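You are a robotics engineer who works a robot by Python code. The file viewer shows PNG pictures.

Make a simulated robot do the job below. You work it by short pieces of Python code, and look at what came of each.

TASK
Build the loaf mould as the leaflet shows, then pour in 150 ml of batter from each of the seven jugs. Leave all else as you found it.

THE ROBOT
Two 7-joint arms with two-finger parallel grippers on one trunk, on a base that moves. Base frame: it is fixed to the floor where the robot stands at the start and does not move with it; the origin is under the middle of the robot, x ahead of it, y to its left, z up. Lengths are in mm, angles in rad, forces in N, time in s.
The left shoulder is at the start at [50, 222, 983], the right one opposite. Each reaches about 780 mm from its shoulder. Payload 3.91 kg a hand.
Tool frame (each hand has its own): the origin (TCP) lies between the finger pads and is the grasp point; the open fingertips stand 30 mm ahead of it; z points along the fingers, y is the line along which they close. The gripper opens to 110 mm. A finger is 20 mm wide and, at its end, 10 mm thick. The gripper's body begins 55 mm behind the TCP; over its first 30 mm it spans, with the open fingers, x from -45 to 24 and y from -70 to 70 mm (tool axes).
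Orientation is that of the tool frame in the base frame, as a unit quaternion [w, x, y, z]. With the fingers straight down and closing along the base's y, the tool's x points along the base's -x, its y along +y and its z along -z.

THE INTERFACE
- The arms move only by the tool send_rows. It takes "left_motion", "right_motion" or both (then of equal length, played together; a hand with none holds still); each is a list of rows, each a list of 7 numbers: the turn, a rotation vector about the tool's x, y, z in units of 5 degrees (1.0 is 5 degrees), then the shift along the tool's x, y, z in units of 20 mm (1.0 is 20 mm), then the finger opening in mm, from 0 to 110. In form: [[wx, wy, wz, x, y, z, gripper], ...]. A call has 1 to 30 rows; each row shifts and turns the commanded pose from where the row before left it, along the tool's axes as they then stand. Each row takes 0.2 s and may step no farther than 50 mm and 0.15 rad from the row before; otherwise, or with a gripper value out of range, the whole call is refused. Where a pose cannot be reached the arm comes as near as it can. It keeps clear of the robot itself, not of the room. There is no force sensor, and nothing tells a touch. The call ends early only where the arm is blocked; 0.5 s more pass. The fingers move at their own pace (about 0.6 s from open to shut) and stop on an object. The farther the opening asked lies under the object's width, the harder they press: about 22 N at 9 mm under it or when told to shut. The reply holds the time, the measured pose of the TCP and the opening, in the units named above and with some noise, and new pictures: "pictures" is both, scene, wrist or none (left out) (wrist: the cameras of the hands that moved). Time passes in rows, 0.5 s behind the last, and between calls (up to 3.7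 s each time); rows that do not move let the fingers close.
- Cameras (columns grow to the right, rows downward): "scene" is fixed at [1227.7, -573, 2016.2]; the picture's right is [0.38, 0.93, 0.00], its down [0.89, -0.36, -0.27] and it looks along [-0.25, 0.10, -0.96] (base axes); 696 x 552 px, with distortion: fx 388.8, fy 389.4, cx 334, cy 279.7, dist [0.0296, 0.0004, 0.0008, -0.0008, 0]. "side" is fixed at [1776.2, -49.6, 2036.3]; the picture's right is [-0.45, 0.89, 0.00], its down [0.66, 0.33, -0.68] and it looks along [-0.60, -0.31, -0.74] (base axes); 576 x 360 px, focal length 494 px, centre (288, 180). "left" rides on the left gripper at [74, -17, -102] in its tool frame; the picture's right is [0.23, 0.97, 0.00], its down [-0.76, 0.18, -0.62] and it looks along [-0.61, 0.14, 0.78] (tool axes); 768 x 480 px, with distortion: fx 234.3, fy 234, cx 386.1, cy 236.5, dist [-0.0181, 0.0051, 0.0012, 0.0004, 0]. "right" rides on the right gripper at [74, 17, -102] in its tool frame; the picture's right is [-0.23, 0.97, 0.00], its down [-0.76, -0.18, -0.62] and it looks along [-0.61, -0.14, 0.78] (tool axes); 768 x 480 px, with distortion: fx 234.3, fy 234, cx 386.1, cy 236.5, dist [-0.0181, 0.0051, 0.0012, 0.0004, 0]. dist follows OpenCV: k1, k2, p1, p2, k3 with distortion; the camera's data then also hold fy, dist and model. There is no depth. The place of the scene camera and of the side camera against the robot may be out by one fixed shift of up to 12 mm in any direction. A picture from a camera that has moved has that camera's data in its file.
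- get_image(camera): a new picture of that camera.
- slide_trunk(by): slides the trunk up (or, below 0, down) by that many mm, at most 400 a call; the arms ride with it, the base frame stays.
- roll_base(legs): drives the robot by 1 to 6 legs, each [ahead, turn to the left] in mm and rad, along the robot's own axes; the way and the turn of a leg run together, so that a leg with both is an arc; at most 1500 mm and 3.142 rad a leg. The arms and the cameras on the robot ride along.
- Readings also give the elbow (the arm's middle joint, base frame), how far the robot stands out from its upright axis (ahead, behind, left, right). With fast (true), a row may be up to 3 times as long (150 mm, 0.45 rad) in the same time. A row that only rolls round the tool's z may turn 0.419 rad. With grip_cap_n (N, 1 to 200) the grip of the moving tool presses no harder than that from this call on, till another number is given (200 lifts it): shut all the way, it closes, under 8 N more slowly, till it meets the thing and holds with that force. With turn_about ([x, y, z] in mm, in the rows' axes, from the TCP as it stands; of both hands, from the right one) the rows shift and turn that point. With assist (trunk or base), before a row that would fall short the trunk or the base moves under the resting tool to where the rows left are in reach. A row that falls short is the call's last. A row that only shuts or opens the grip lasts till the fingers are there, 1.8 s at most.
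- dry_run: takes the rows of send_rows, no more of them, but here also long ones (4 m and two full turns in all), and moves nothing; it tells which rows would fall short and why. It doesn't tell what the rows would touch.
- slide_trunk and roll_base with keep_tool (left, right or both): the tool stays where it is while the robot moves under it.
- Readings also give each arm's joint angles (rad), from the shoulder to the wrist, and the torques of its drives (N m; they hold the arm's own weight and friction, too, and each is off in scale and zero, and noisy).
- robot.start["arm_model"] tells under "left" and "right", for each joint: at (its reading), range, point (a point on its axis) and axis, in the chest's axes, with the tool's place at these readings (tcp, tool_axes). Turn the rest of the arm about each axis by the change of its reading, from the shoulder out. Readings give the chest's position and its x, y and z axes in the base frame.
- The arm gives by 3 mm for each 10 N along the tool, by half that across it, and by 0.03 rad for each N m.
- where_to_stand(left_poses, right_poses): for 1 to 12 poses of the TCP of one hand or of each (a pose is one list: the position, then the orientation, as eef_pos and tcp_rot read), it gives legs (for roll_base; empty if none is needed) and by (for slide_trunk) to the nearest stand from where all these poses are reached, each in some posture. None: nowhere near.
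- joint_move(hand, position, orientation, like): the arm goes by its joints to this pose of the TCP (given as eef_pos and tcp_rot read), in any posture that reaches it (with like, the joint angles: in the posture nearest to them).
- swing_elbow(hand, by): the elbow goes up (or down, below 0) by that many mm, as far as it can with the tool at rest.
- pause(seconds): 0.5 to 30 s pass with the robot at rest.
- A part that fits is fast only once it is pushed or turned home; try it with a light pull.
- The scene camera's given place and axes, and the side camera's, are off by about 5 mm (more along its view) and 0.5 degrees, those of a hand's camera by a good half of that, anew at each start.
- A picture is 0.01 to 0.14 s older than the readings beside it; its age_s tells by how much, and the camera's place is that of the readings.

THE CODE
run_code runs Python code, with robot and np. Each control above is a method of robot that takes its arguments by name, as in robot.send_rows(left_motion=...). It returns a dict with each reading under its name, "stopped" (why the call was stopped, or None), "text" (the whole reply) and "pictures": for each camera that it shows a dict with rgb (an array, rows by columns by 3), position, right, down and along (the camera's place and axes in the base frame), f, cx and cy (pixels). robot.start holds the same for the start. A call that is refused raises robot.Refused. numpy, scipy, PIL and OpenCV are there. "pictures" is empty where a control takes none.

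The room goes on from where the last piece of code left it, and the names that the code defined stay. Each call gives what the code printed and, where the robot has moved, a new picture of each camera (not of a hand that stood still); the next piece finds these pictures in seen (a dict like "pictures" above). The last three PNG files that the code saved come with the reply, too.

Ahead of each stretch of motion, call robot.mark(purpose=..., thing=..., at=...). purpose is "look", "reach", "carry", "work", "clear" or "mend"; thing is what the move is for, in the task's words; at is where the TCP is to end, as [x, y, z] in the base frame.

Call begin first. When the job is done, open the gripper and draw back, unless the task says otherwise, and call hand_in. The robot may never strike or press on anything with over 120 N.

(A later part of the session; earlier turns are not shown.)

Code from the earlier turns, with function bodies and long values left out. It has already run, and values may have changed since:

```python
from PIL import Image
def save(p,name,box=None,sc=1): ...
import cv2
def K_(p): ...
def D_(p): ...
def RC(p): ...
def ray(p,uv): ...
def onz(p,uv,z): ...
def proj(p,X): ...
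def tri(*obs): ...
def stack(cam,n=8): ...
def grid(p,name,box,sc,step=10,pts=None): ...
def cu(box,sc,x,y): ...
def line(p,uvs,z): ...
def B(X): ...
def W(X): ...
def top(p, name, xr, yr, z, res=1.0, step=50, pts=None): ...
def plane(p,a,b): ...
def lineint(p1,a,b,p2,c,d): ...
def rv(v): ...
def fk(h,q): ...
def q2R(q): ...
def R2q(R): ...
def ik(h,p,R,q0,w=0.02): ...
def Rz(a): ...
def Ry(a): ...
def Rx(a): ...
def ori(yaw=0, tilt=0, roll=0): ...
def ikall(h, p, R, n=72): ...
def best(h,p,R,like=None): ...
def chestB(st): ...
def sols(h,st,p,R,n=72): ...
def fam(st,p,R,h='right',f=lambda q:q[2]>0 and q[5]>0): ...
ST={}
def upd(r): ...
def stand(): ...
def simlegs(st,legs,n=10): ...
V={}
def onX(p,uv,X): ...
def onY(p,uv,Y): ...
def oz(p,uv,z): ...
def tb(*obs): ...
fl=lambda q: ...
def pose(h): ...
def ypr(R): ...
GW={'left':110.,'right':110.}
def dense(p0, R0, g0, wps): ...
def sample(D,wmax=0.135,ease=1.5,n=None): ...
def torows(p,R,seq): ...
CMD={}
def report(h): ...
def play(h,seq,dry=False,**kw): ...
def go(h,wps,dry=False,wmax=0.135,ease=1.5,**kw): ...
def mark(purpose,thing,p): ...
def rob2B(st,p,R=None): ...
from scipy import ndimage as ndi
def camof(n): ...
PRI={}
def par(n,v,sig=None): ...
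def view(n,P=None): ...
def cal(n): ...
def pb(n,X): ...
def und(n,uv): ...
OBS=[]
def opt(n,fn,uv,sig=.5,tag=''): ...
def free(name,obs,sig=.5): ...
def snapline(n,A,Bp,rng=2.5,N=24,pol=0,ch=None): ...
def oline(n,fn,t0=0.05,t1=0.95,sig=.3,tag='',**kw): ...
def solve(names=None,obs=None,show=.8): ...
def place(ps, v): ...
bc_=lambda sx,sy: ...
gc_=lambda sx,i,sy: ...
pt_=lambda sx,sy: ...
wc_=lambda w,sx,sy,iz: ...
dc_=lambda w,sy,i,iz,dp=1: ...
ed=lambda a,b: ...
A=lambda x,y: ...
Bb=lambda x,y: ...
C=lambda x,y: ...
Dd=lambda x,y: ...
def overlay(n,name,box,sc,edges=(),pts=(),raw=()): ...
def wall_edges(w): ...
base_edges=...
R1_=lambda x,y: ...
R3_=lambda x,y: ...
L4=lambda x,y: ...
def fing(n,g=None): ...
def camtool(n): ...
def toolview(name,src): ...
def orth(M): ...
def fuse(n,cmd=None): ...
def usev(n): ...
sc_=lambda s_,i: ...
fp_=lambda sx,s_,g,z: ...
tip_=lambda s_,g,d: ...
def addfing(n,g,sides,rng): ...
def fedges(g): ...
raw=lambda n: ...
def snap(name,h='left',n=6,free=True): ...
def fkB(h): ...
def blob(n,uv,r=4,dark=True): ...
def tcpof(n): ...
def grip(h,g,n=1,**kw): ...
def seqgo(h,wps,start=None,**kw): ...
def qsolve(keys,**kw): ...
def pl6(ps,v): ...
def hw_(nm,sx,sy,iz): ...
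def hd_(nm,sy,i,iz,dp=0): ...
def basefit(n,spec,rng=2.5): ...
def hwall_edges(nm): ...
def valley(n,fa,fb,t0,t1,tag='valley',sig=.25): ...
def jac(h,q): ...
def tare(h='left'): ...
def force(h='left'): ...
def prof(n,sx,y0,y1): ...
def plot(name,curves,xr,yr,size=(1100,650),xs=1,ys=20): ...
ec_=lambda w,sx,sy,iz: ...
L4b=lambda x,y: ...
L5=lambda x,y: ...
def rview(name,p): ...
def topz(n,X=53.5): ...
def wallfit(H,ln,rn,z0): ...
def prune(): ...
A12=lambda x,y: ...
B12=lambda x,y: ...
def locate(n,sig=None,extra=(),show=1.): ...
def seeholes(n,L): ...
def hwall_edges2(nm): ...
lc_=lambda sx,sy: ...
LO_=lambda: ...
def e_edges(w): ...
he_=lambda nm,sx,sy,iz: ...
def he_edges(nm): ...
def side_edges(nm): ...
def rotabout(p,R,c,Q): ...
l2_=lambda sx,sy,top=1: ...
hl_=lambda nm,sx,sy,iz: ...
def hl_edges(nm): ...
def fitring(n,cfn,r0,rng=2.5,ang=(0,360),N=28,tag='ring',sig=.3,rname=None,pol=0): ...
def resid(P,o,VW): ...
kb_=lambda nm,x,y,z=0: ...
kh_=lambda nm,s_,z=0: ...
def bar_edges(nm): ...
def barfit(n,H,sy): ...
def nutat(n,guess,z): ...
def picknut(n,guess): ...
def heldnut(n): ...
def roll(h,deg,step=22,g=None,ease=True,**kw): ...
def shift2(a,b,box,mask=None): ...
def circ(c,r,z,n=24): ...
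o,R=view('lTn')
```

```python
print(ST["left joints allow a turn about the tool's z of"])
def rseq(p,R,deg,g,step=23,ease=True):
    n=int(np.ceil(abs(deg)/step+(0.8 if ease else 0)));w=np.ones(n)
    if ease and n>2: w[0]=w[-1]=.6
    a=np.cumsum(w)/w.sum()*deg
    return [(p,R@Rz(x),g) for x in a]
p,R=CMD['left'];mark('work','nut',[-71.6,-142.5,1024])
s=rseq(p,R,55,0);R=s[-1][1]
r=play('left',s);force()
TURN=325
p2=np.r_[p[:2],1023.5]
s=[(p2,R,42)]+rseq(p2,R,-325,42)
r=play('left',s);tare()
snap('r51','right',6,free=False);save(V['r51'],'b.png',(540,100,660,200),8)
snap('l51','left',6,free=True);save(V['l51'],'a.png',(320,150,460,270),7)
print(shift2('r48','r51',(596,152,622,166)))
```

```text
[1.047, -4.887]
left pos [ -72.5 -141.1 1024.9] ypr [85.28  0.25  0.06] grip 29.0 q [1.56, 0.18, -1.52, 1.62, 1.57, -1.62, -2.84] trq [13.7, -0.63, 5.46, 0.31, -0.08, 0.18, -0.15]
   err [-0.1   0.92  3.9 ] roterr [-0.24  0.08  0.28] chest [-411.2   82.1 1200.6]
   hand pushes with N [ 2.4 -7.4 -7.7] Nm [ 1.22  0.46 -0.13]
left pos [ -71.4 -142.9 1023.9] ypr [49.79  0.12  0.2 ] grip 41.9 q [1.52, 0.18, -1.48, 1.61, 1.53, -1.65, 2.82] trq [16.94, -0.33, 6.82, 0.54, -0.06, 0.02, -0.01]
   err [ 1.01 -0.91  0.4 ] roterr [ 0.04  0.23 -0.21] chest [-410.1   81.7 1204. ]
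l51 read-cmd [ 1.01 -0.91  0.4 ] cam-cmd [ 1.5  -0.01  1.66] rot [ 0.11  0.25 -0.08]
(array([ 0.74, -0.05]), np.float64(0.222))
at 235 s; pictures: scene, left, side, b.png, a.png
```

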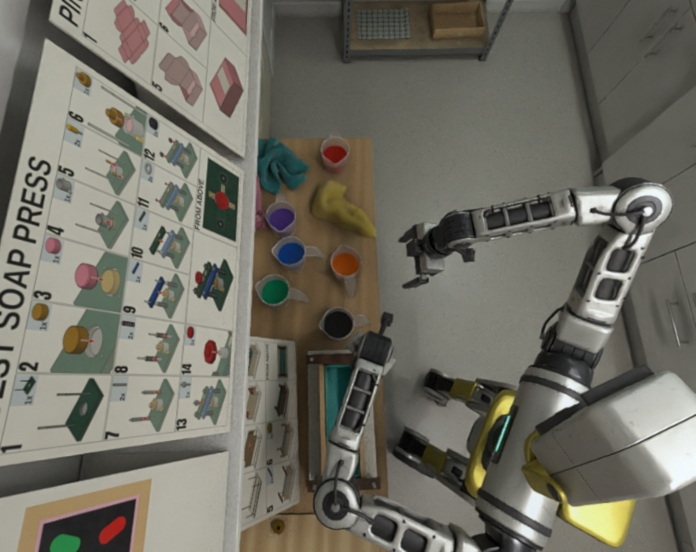

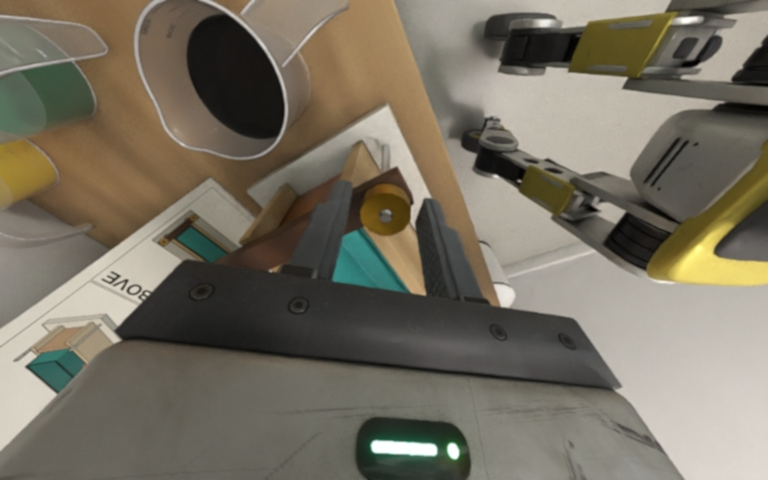

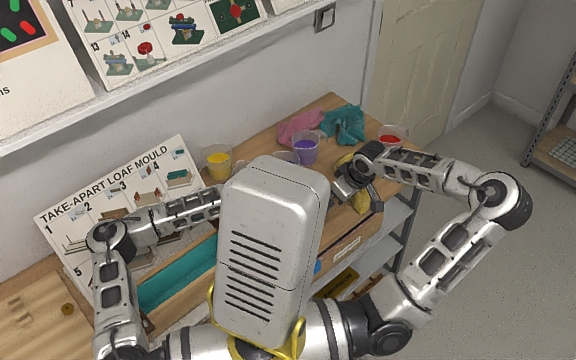

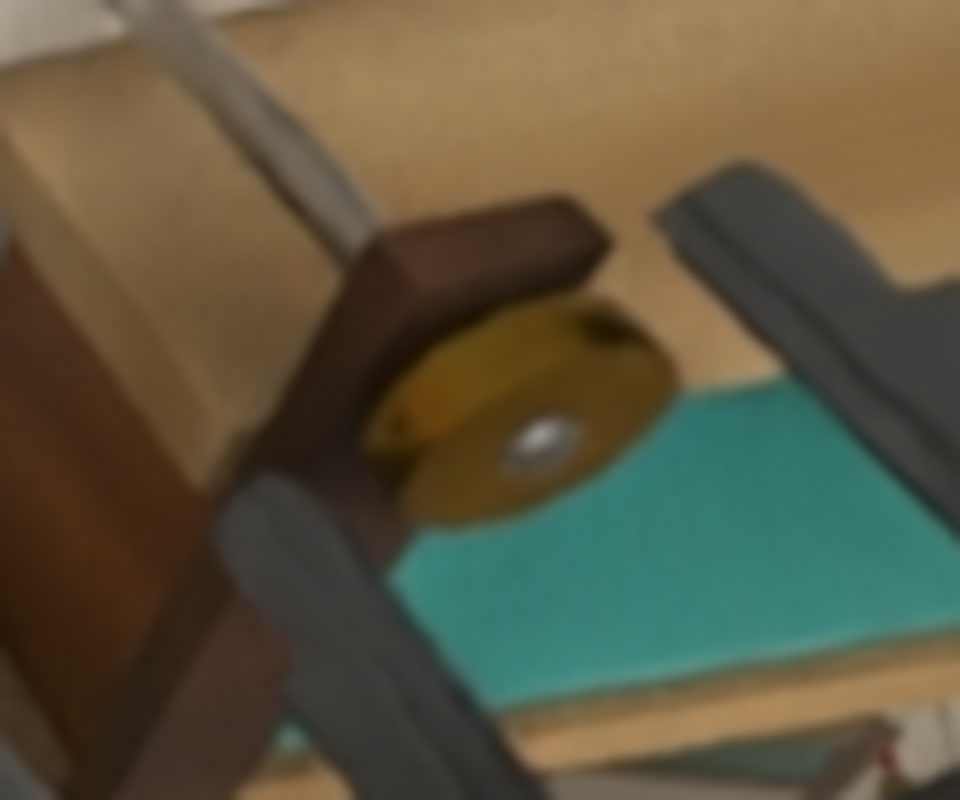

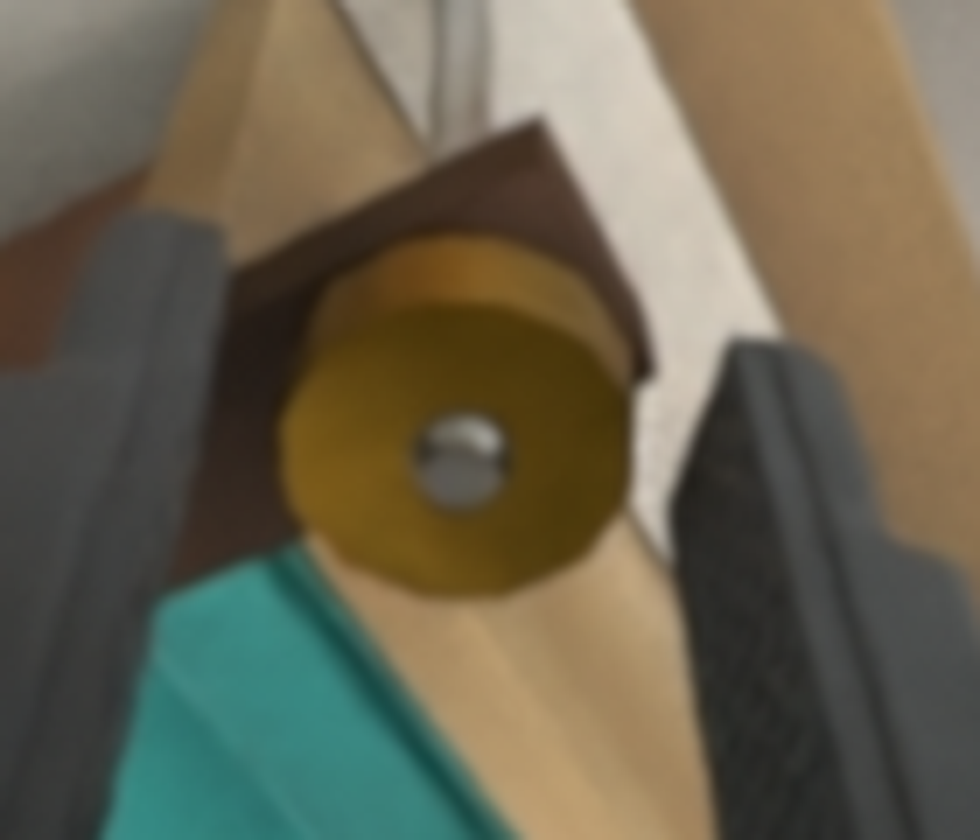

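```python
k0=len(OBS)
for n in('l51','r51'): PRI['v_'+n]=(np.zeros(6),np.array([1.5]*3+[.12]*3))
overlay('l51','a.png',(180,90,460,290),5,edges=circ((-71.6,-142.5),14.3,1006.6)+circ((-71.6,-142.5),14.3,994.5)+circ((-71.6,-142.5),3,1007.9)+list(bar_edges('KF'))+list(base_edges if not callable(base_edges) else base_edges()))
overlay('r51','b.png',(500,60,680,240),6,edges=circ((-71.6,-142.5),14.3,1006.6)+circ((-71.6,-142.5),14.3,994.5)+circ((-71.6,-142.5),3,1007.9)+list(bar_edges('KF'))+list(base_edges if not callable(base_edges) else base_edges()))
```

```text
at 235 s; pictures: a.png, b.png
```

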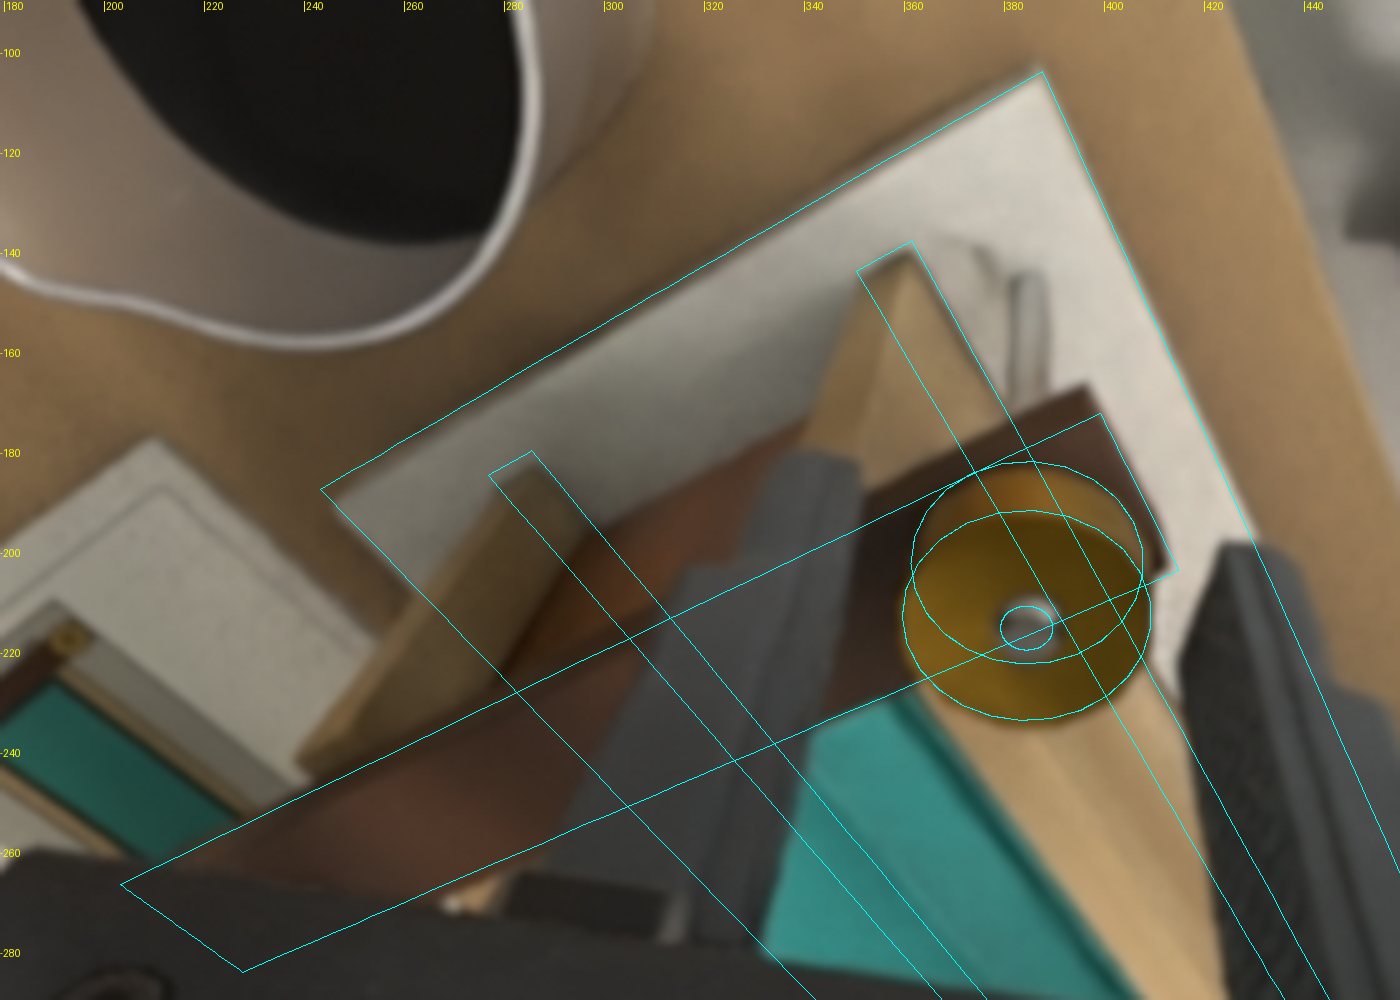

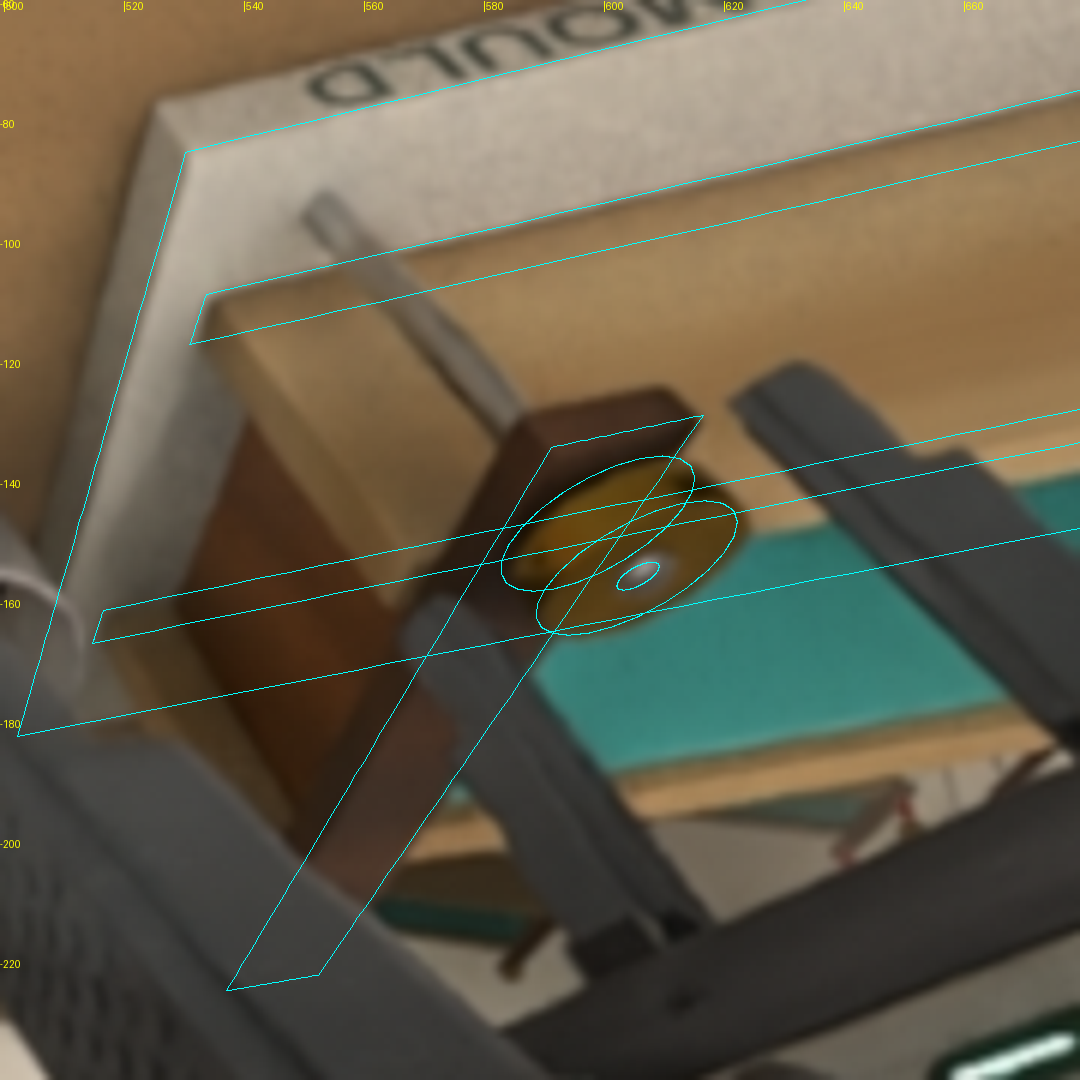

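```python
p,R=CMD['left'];mark('work','nut',[-71.6,-142.5,1023.5])
r=play('left',[(p,R,0)]+rseq(p,R,325,0));force()
snap('r52','right',6,free=False);save(V['r52'],'b.png',(540,100,660,200),8)
snap('l52','left',6,free=False);save(V['l52'],'a.png',(320,150,460,270),7)
```

```text
left pos [ -72.3 -143.3 1022.8] ypr [84.92 -0.14 -0.09] grip 27.1 q [1.56, 0.18, -1.52, 1.62, 1.56, -1.62, -2.84] trq [21.15, 0.16, 9.02, 0.64, -0.03, -0.05, 0.01]
   err [ 0.17 -1.22 -0.7 ] roterr [ 0.13 -0.1  -0.08] chest [-410.    81.6 1203.8]
   hand pushes with N [0.3 1.8 9.3] Nm [-0.24 -0.01  0.02]
l52 read-cmd [ 0.17 -1.22 -0.7 ] cam-cmd [ 1.24 -0.85 -0.41] rot [ 0.11 -0.12 -0.09]
at 239 s; pictures: scene, left, side, b.png, a.png
```

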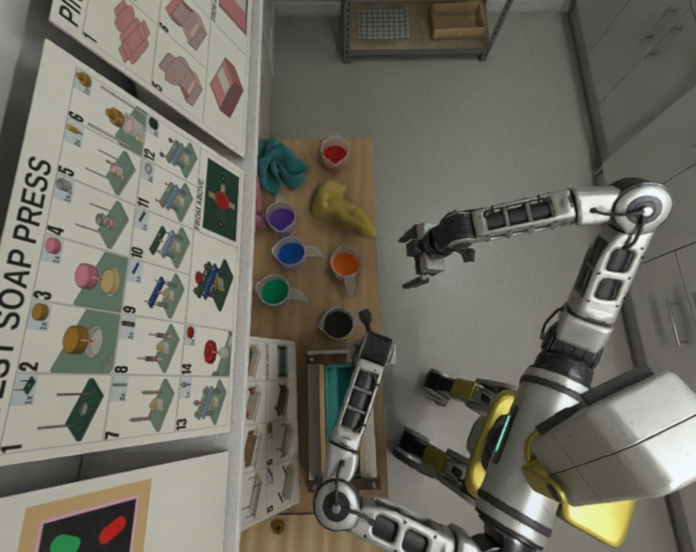

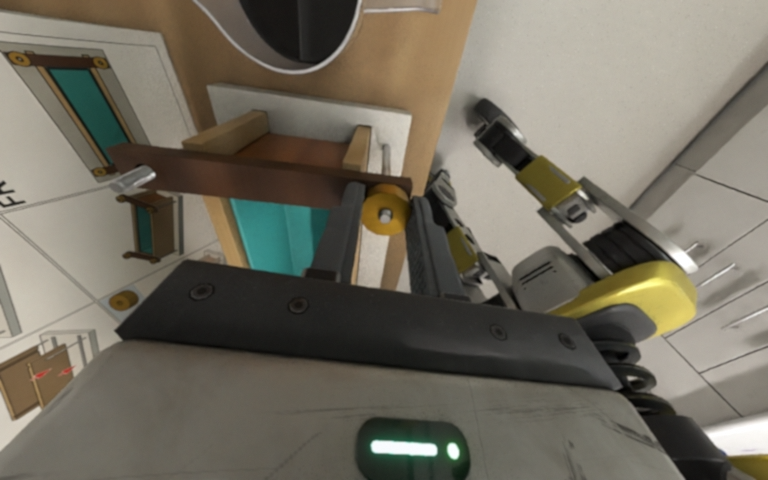

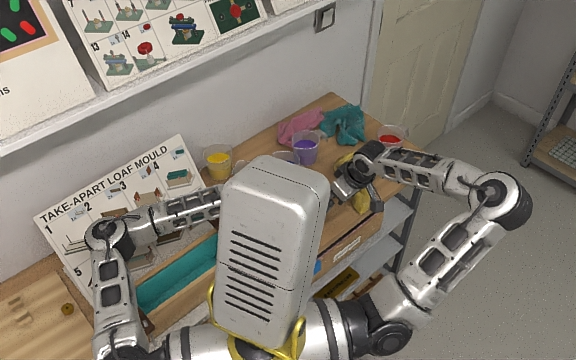

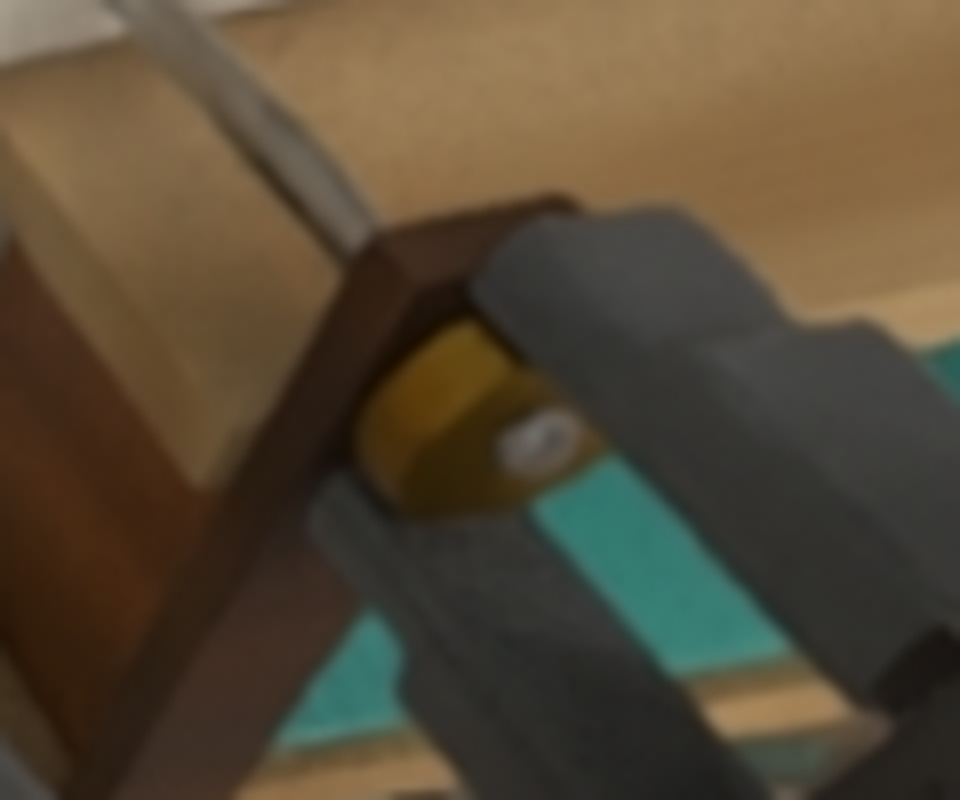

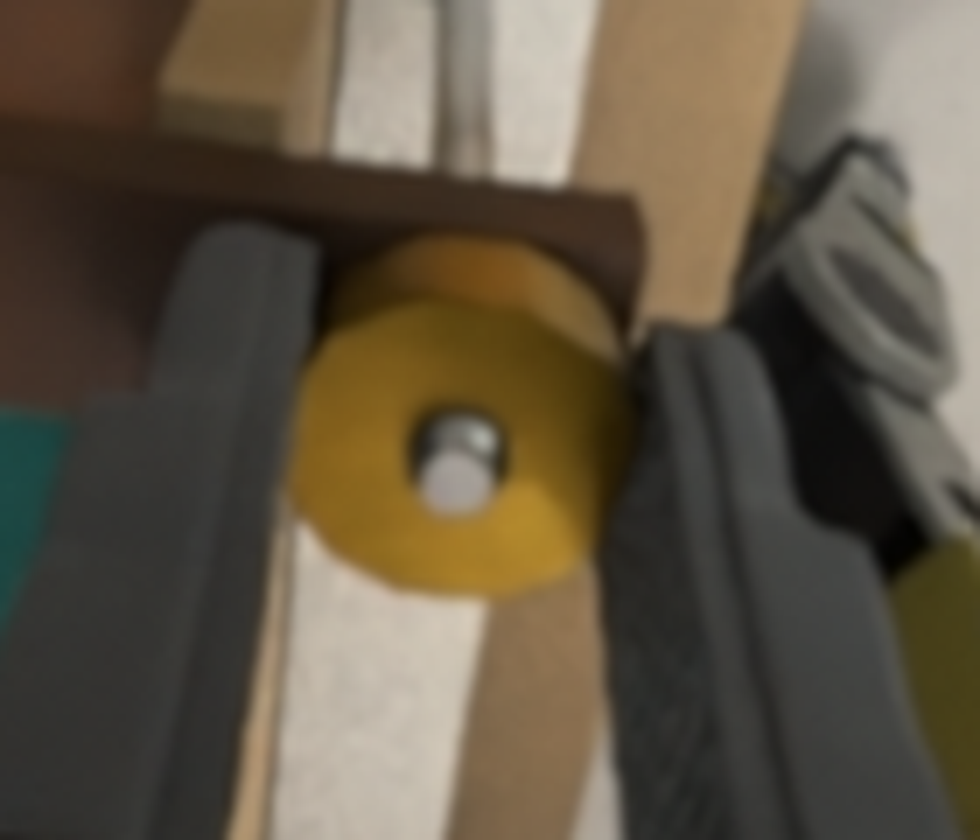

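```python
def stroke(z,deg=325,back=325,tag=None,dz=1.0,step=23):
    p,R=CMD['left'];p2=np.r_[p[:2],z];s=[(p2,R,42)]+rseq(p2,R,-back,42);R=s[-1][1]
    if tag:
        play('left',s);tare();snap('r'+tag,'right',4,free=False);snap('l'+tag,'left',4,free=False);s=[]
    p3=p2-[0,0,dz];R1=R@Rz(7)
    s+=[(p2,R,0),(p3,R1,0)]+rseq(p3,R1,deg-7,0,step=step)
    play('left',s);force();return ST['left_joint torques'][6]
mark('work','nut',[-71.6,-142.5,1022.5])
t=stroke(1023.5,tag='53')
if t>-.25: t=stroke(1023.,tag='54')
snap('r55','right',6,free=False);snap('l55','left',6,free=False)
M=Image.new('RGB',(1500,1000))
for i,n in enumerate(['r51','r53','r54']):
    if n in V: M.paste(Image.fromarray(V[n]['rgb']).crop((575,120,637,182)).resize((500,500),Image.BICUBIC),(i*500,0))
for i,n in enumerate(['l53','l54','l55']):
    if n in V: M.paste(Image.fromarray(V[n]['rgb']).crop((345,165,425,245)).resize((500,500),Image.BICUBIC),(i*500,500))
M.save('a.png')
```

```text
left pos [ -71.9 -143.3 1022.6] ypr [49.89  0.21  0.14] grip 42.1 q [1.54, 0.18, -1.5, 1.62, 1.55, -1.64, 2.83] trq [17.09, -0.38, 7.11, 0.64, -0.05, 0.07, -0.12]
   err [ 0.52 -1.3  -0.9 ] roterr [-0.07  0.25 -0.11] chest [-410.8   81.1 1200.7]
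l53 read-cmd [ 0.52 -1.3  -0.9 ] cam-cmd [0.89 0.1  2.46] rot [-0.08  0.17 -0.15]
left pos [ -72.3 -141.9 1021.9] ypr [84.81  0.11 -0.03] grip 27.3 q [1.55, 0.18, -1.51, 1.62, 1.55, -1.62, -2.84] trq [21.27, 0.04, 9.33, 1.36, -0.07, 0.01, 0.04]
   err [ 0.09  0.14 -0.6 ] roterr [-0.11 -0.02 -0.19] chest [-410.4   81.9 1203.7]
   hand pushes with N [-1.5  4.5  9.2] Nm [-0.78 -0.38  0.16]
left pos [ -70.8 -141.8 1023.4] ypr [50.11  0.21  0.14] grip 42.4 q [1.54, 0.18, -1.5, 1.62, 1.55, -1.63, 2.83] trq [17.15, 0.17, 7.02, 1.16, -0.03, 0.06, -0.08]
   err [1.63 0.29 0.4 ] roterr [-0.07  0.25  0.11] chest [-409.8   81.5 1202. ]
l54 read-cmd [1.63 0.29 0.4 ] cam-cmd [ 0.37 -0.36  1.5 ] rot [-0.06  0.17  0.1 ]
left pos [ -72.  -142.7 1021.6] ypr [84.81  0.    0.  ] grip 27.0 q [1.56, 0.18, -1.52, 1.62, 1.56, -1.62, -2.84] trq [17.12, -0.31, 7.19, 0.34, -0.08, -0.08, -0.12]
   err [ 0.4  -0.71 -0.4 ] roterr [ 0.    0.   -0.19] chest [-409.8   81.5 1202.3]
   hand pushes with N [ 1.4 -5.3  0.6] Nm [ 1.11  0.19 -0.04]
l55 read-cmd [ 0.4  -0.71 -0.4 ] cam-cmd [0.26 1.02 1.88] rot [-0.05  0.01 -0.15]
at 257 s; pictures: scene, side, a.png
```

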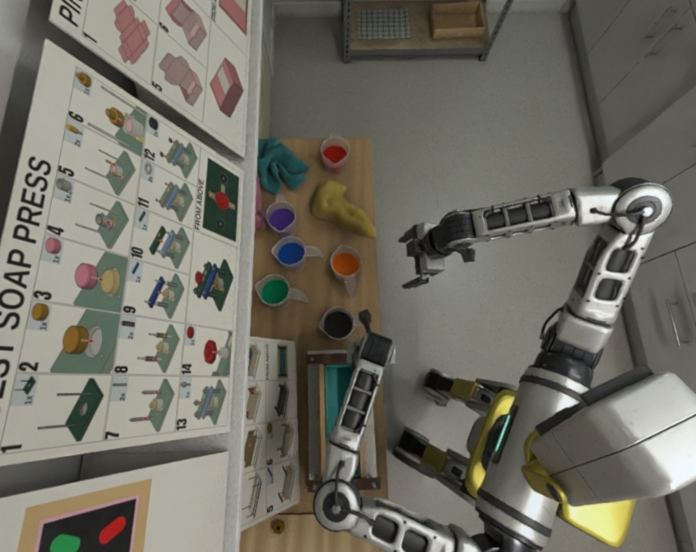

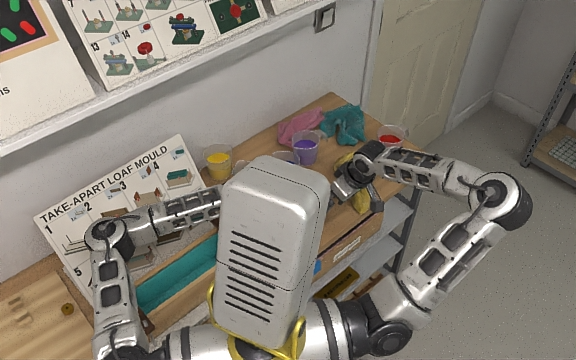

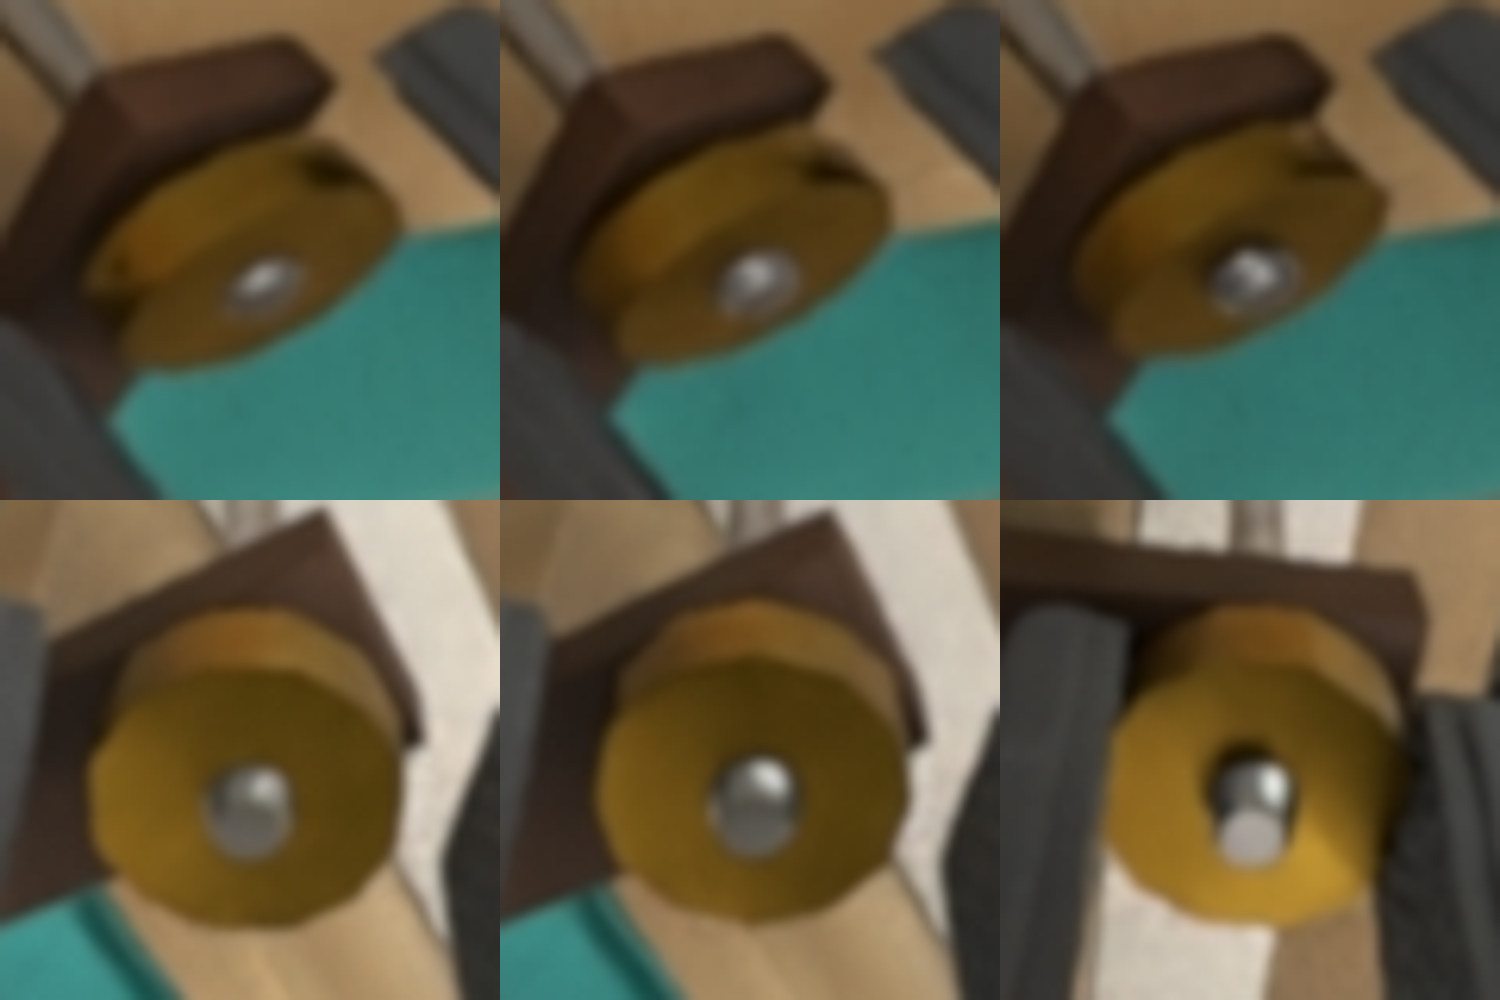

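```python
M=Image.new('RGB',(1600,800))
for i,n in enumerate(['r52','r55']): M.paste(Image.fromarray(V[n]['rgb']).crop((575,120,637,182)).resize((800,800),Image.BICUBIC),(i*800,0))
M.save('a.png')
for a,b in(('r51','r53'),('r53','r54'),('r52','r55')): print(a,b,'bar',shift2(a,b,(578,122,596,138)),'nut',shift2(a,b,(612,144,628,164)) if a!='r52' else shift2(a,b,(582,143,597,162)))
M=Image.new('RGB',(1600,800))
for i,n in enumerate(['l52','l55']): M.paste(Image.fromarray(V[n]['rgb']).crop((345,165,425,245)).resize((800,800),Image.BICUBIC),(i*800,0))
M.save('b.png')
```

```text
r51 r53 bar (array([-0.17, -0.05]), np.float64(0.005)) nut (array([-1.2, -0.5]), np.float64(0.029))
r53 r54 bar (array([-0.04, -0.14]), np.float64(0.005)) nut (array([-0.57, -0.63]), np.float64(0.037))
r52 r55 bar (array([-1.34, -1.63]), np.float64(0.021)) nut (array([-1.02, -1.88]), np.float64(0.085))
at 257 s; pictures: a.png, b.png
```

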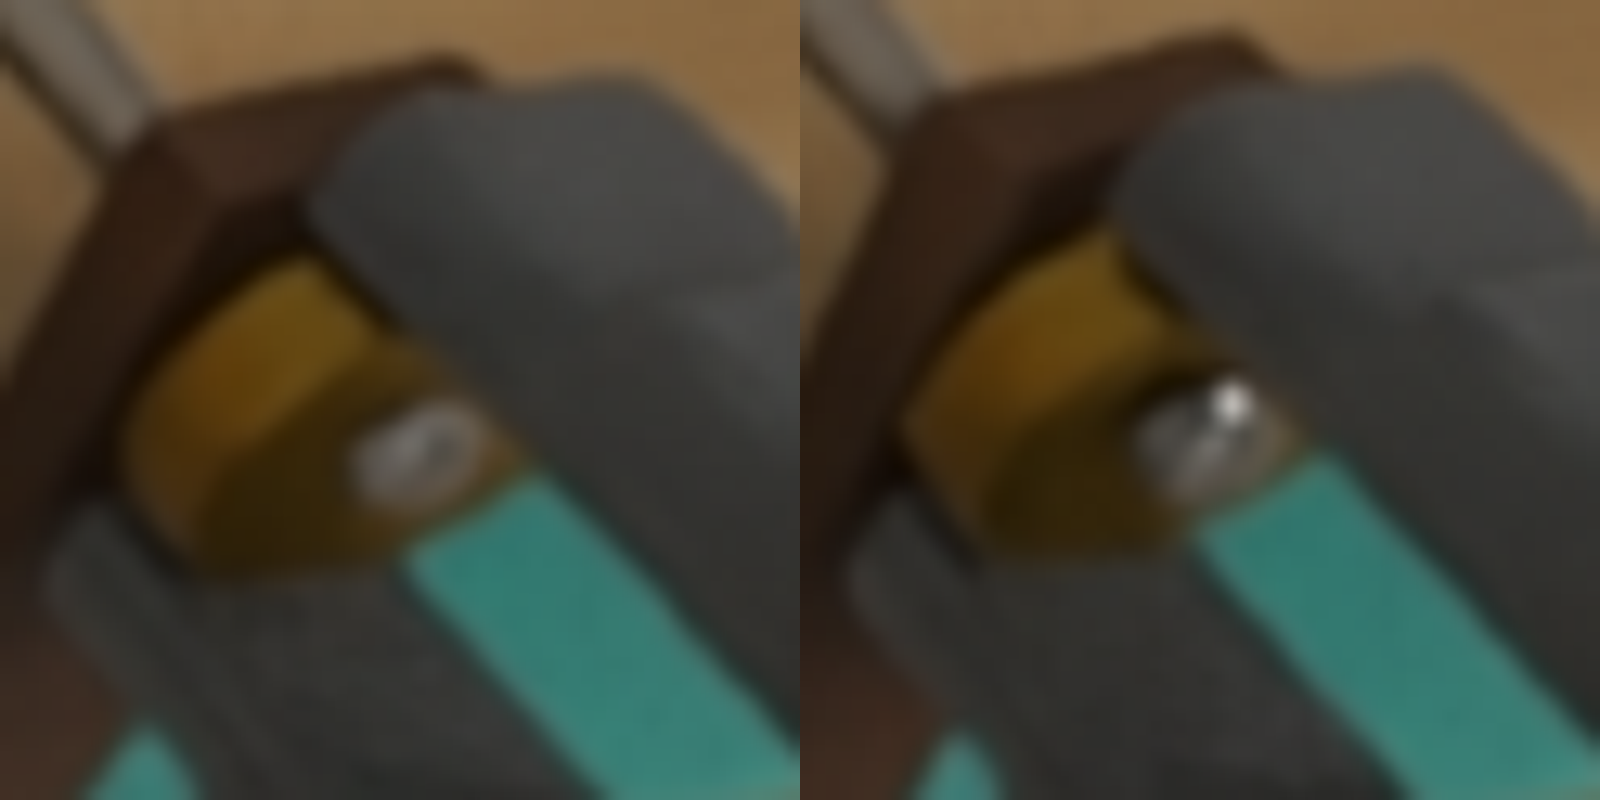

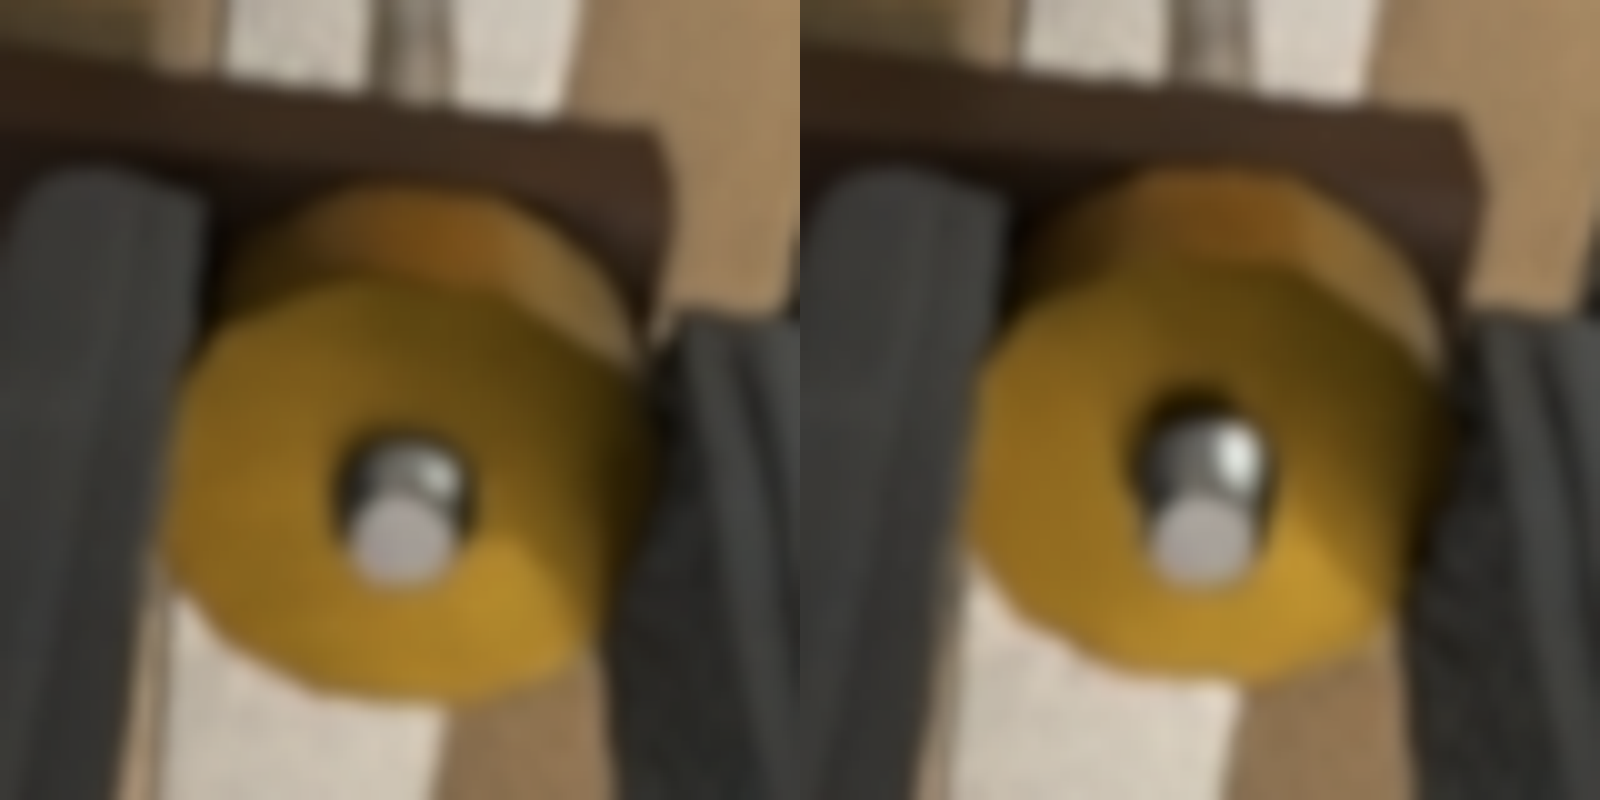

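```python
mark('work','nut',[-71.6,-142.5,1021])
t=stroke(1022.5,dz=1.2)
snap('r56','right',4,free=False);snap('l56','left',4,free=False)
M=Image.new('RGB',(1600,800))
for i,n in enumerate(['r55','r56']): M.paste(Image.fromarray(V[n]['rgb']).crop((575,120,637,182)).resize((800,800),Image.BICUBIC),(i*800,0))
M.save('a.png')
M=Image.new('RGB',(1600,800))
for i,n in enumerate(['l55','l56']): M.paste(Image.fromarray(V[n]['rgb']).crop((345,165,425,245)).resize((800,800),Image.BICUBIC),(i*800,0))
M.save('b.png')
```

```text
left pos [ -72.9 -141.7 1022.8] ypr [84.92  0.06 -0.25] grip 27.4 q [1.56, 0.18, -1.52, 1.62, 1.56, -1.62, -2.84] trq [17.0, -0.11, 7.01, 0.16, -0.09, -0.02, 0.07]
   err [-0.43  0.37  1.5 ] roterr [-0.08 -0.24 -0.08] chest [-410.5   81.3 1201.8]
   hand pushes with N [ 1.4 -5.2  0. ] Nm [1.04 0.19 0.15]
l56 read-cmd [-0.43  0.37  1.5 ] cam-cmd [0.12 0.81 2.32] rot [-0.02 -0.19 -0.04]
at 265 s; pictures: scene, side, a.png, b.png
```

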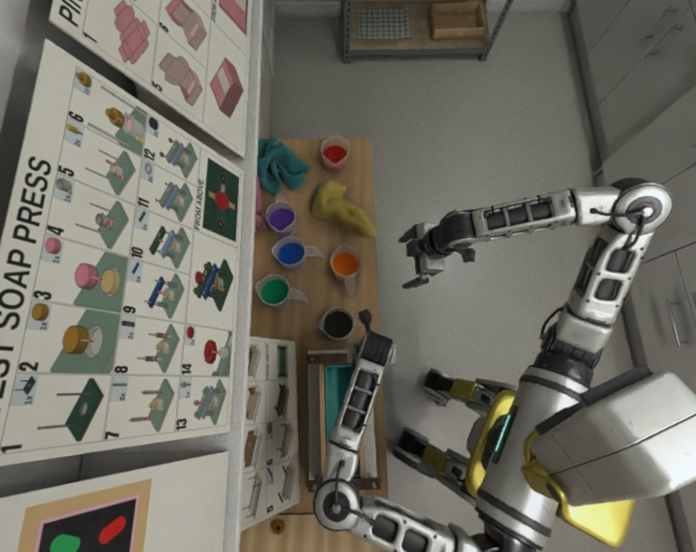

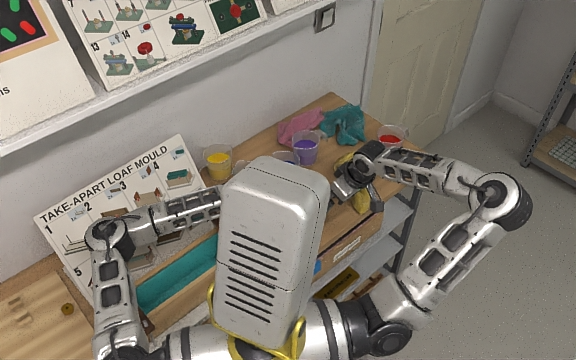

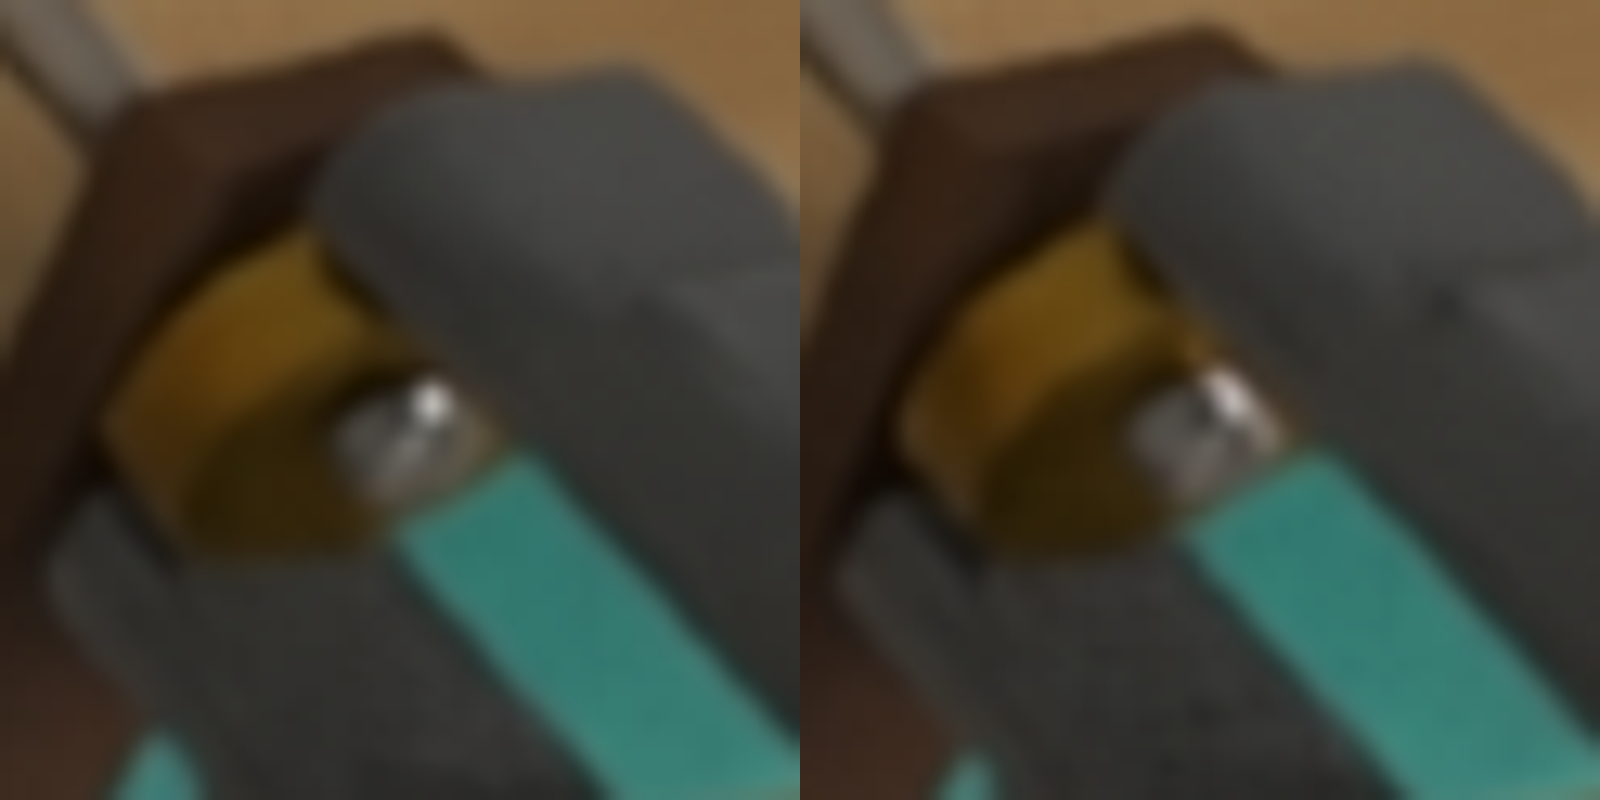

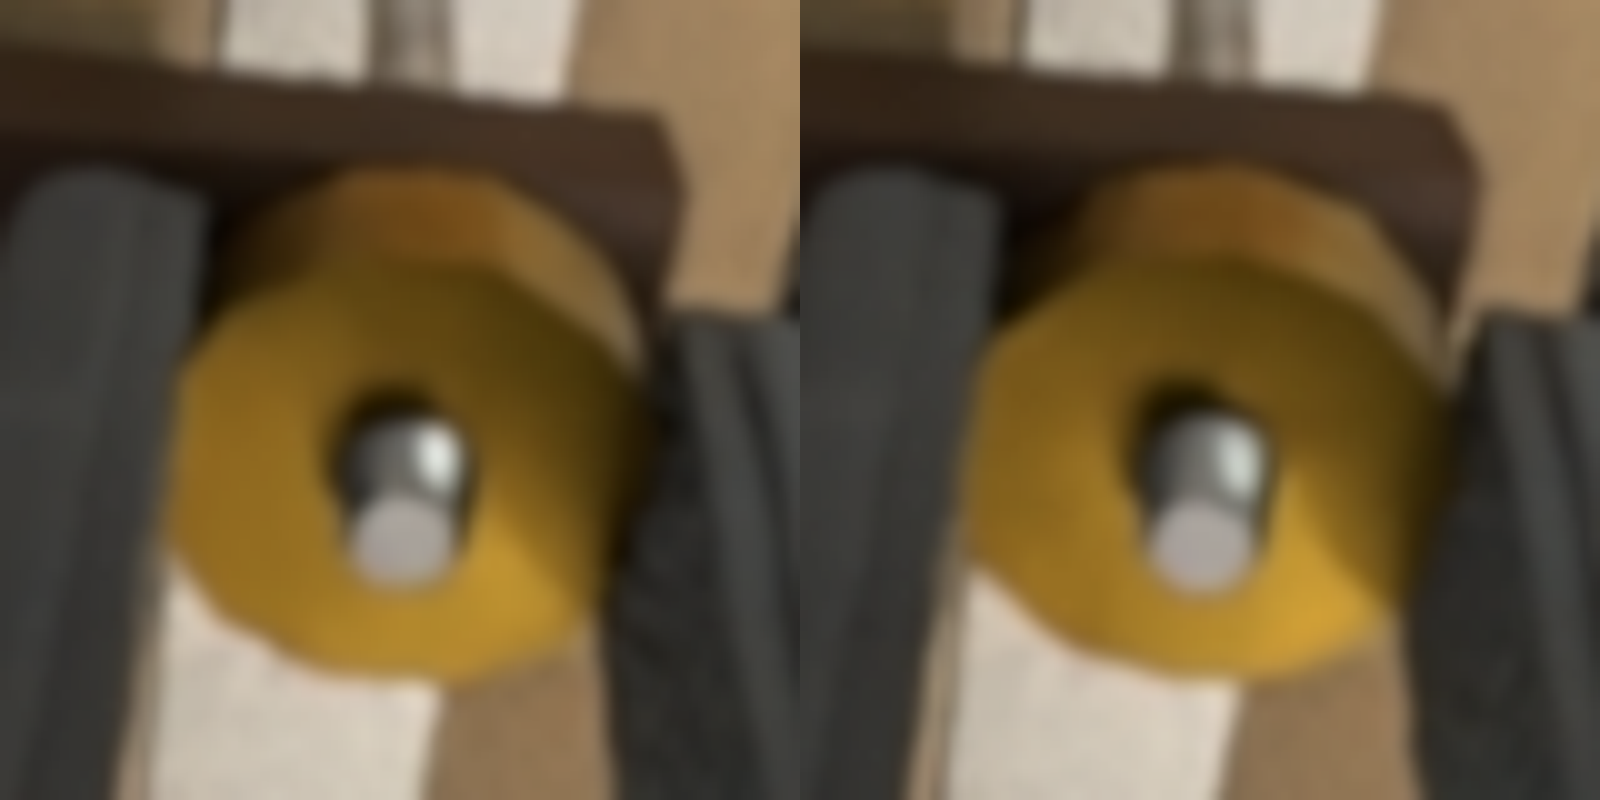

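```python
M=Image.new('RGB',(1400,1140))
for i,n in enumerate(['l52','l55','l56']): M.paste(Image.fromarray(V[n]['rgb']).crop((80,125,430,220)).resize((1400,380),Image.BICUBIC),(0,i*380))
M.save('a.png')
M=Image.new('RGB',(1500,800))
for i,n in enumerate(['r52','r55','r56']): M.paste(Image.fromarray(V[n]['rgb']).crop((510,100,635,300)).resize((500,800),Image.BICUBIC),(i*500,0))
M.save('b.png')
```

```text
at 265 s; pictures: a.png, b.png
```

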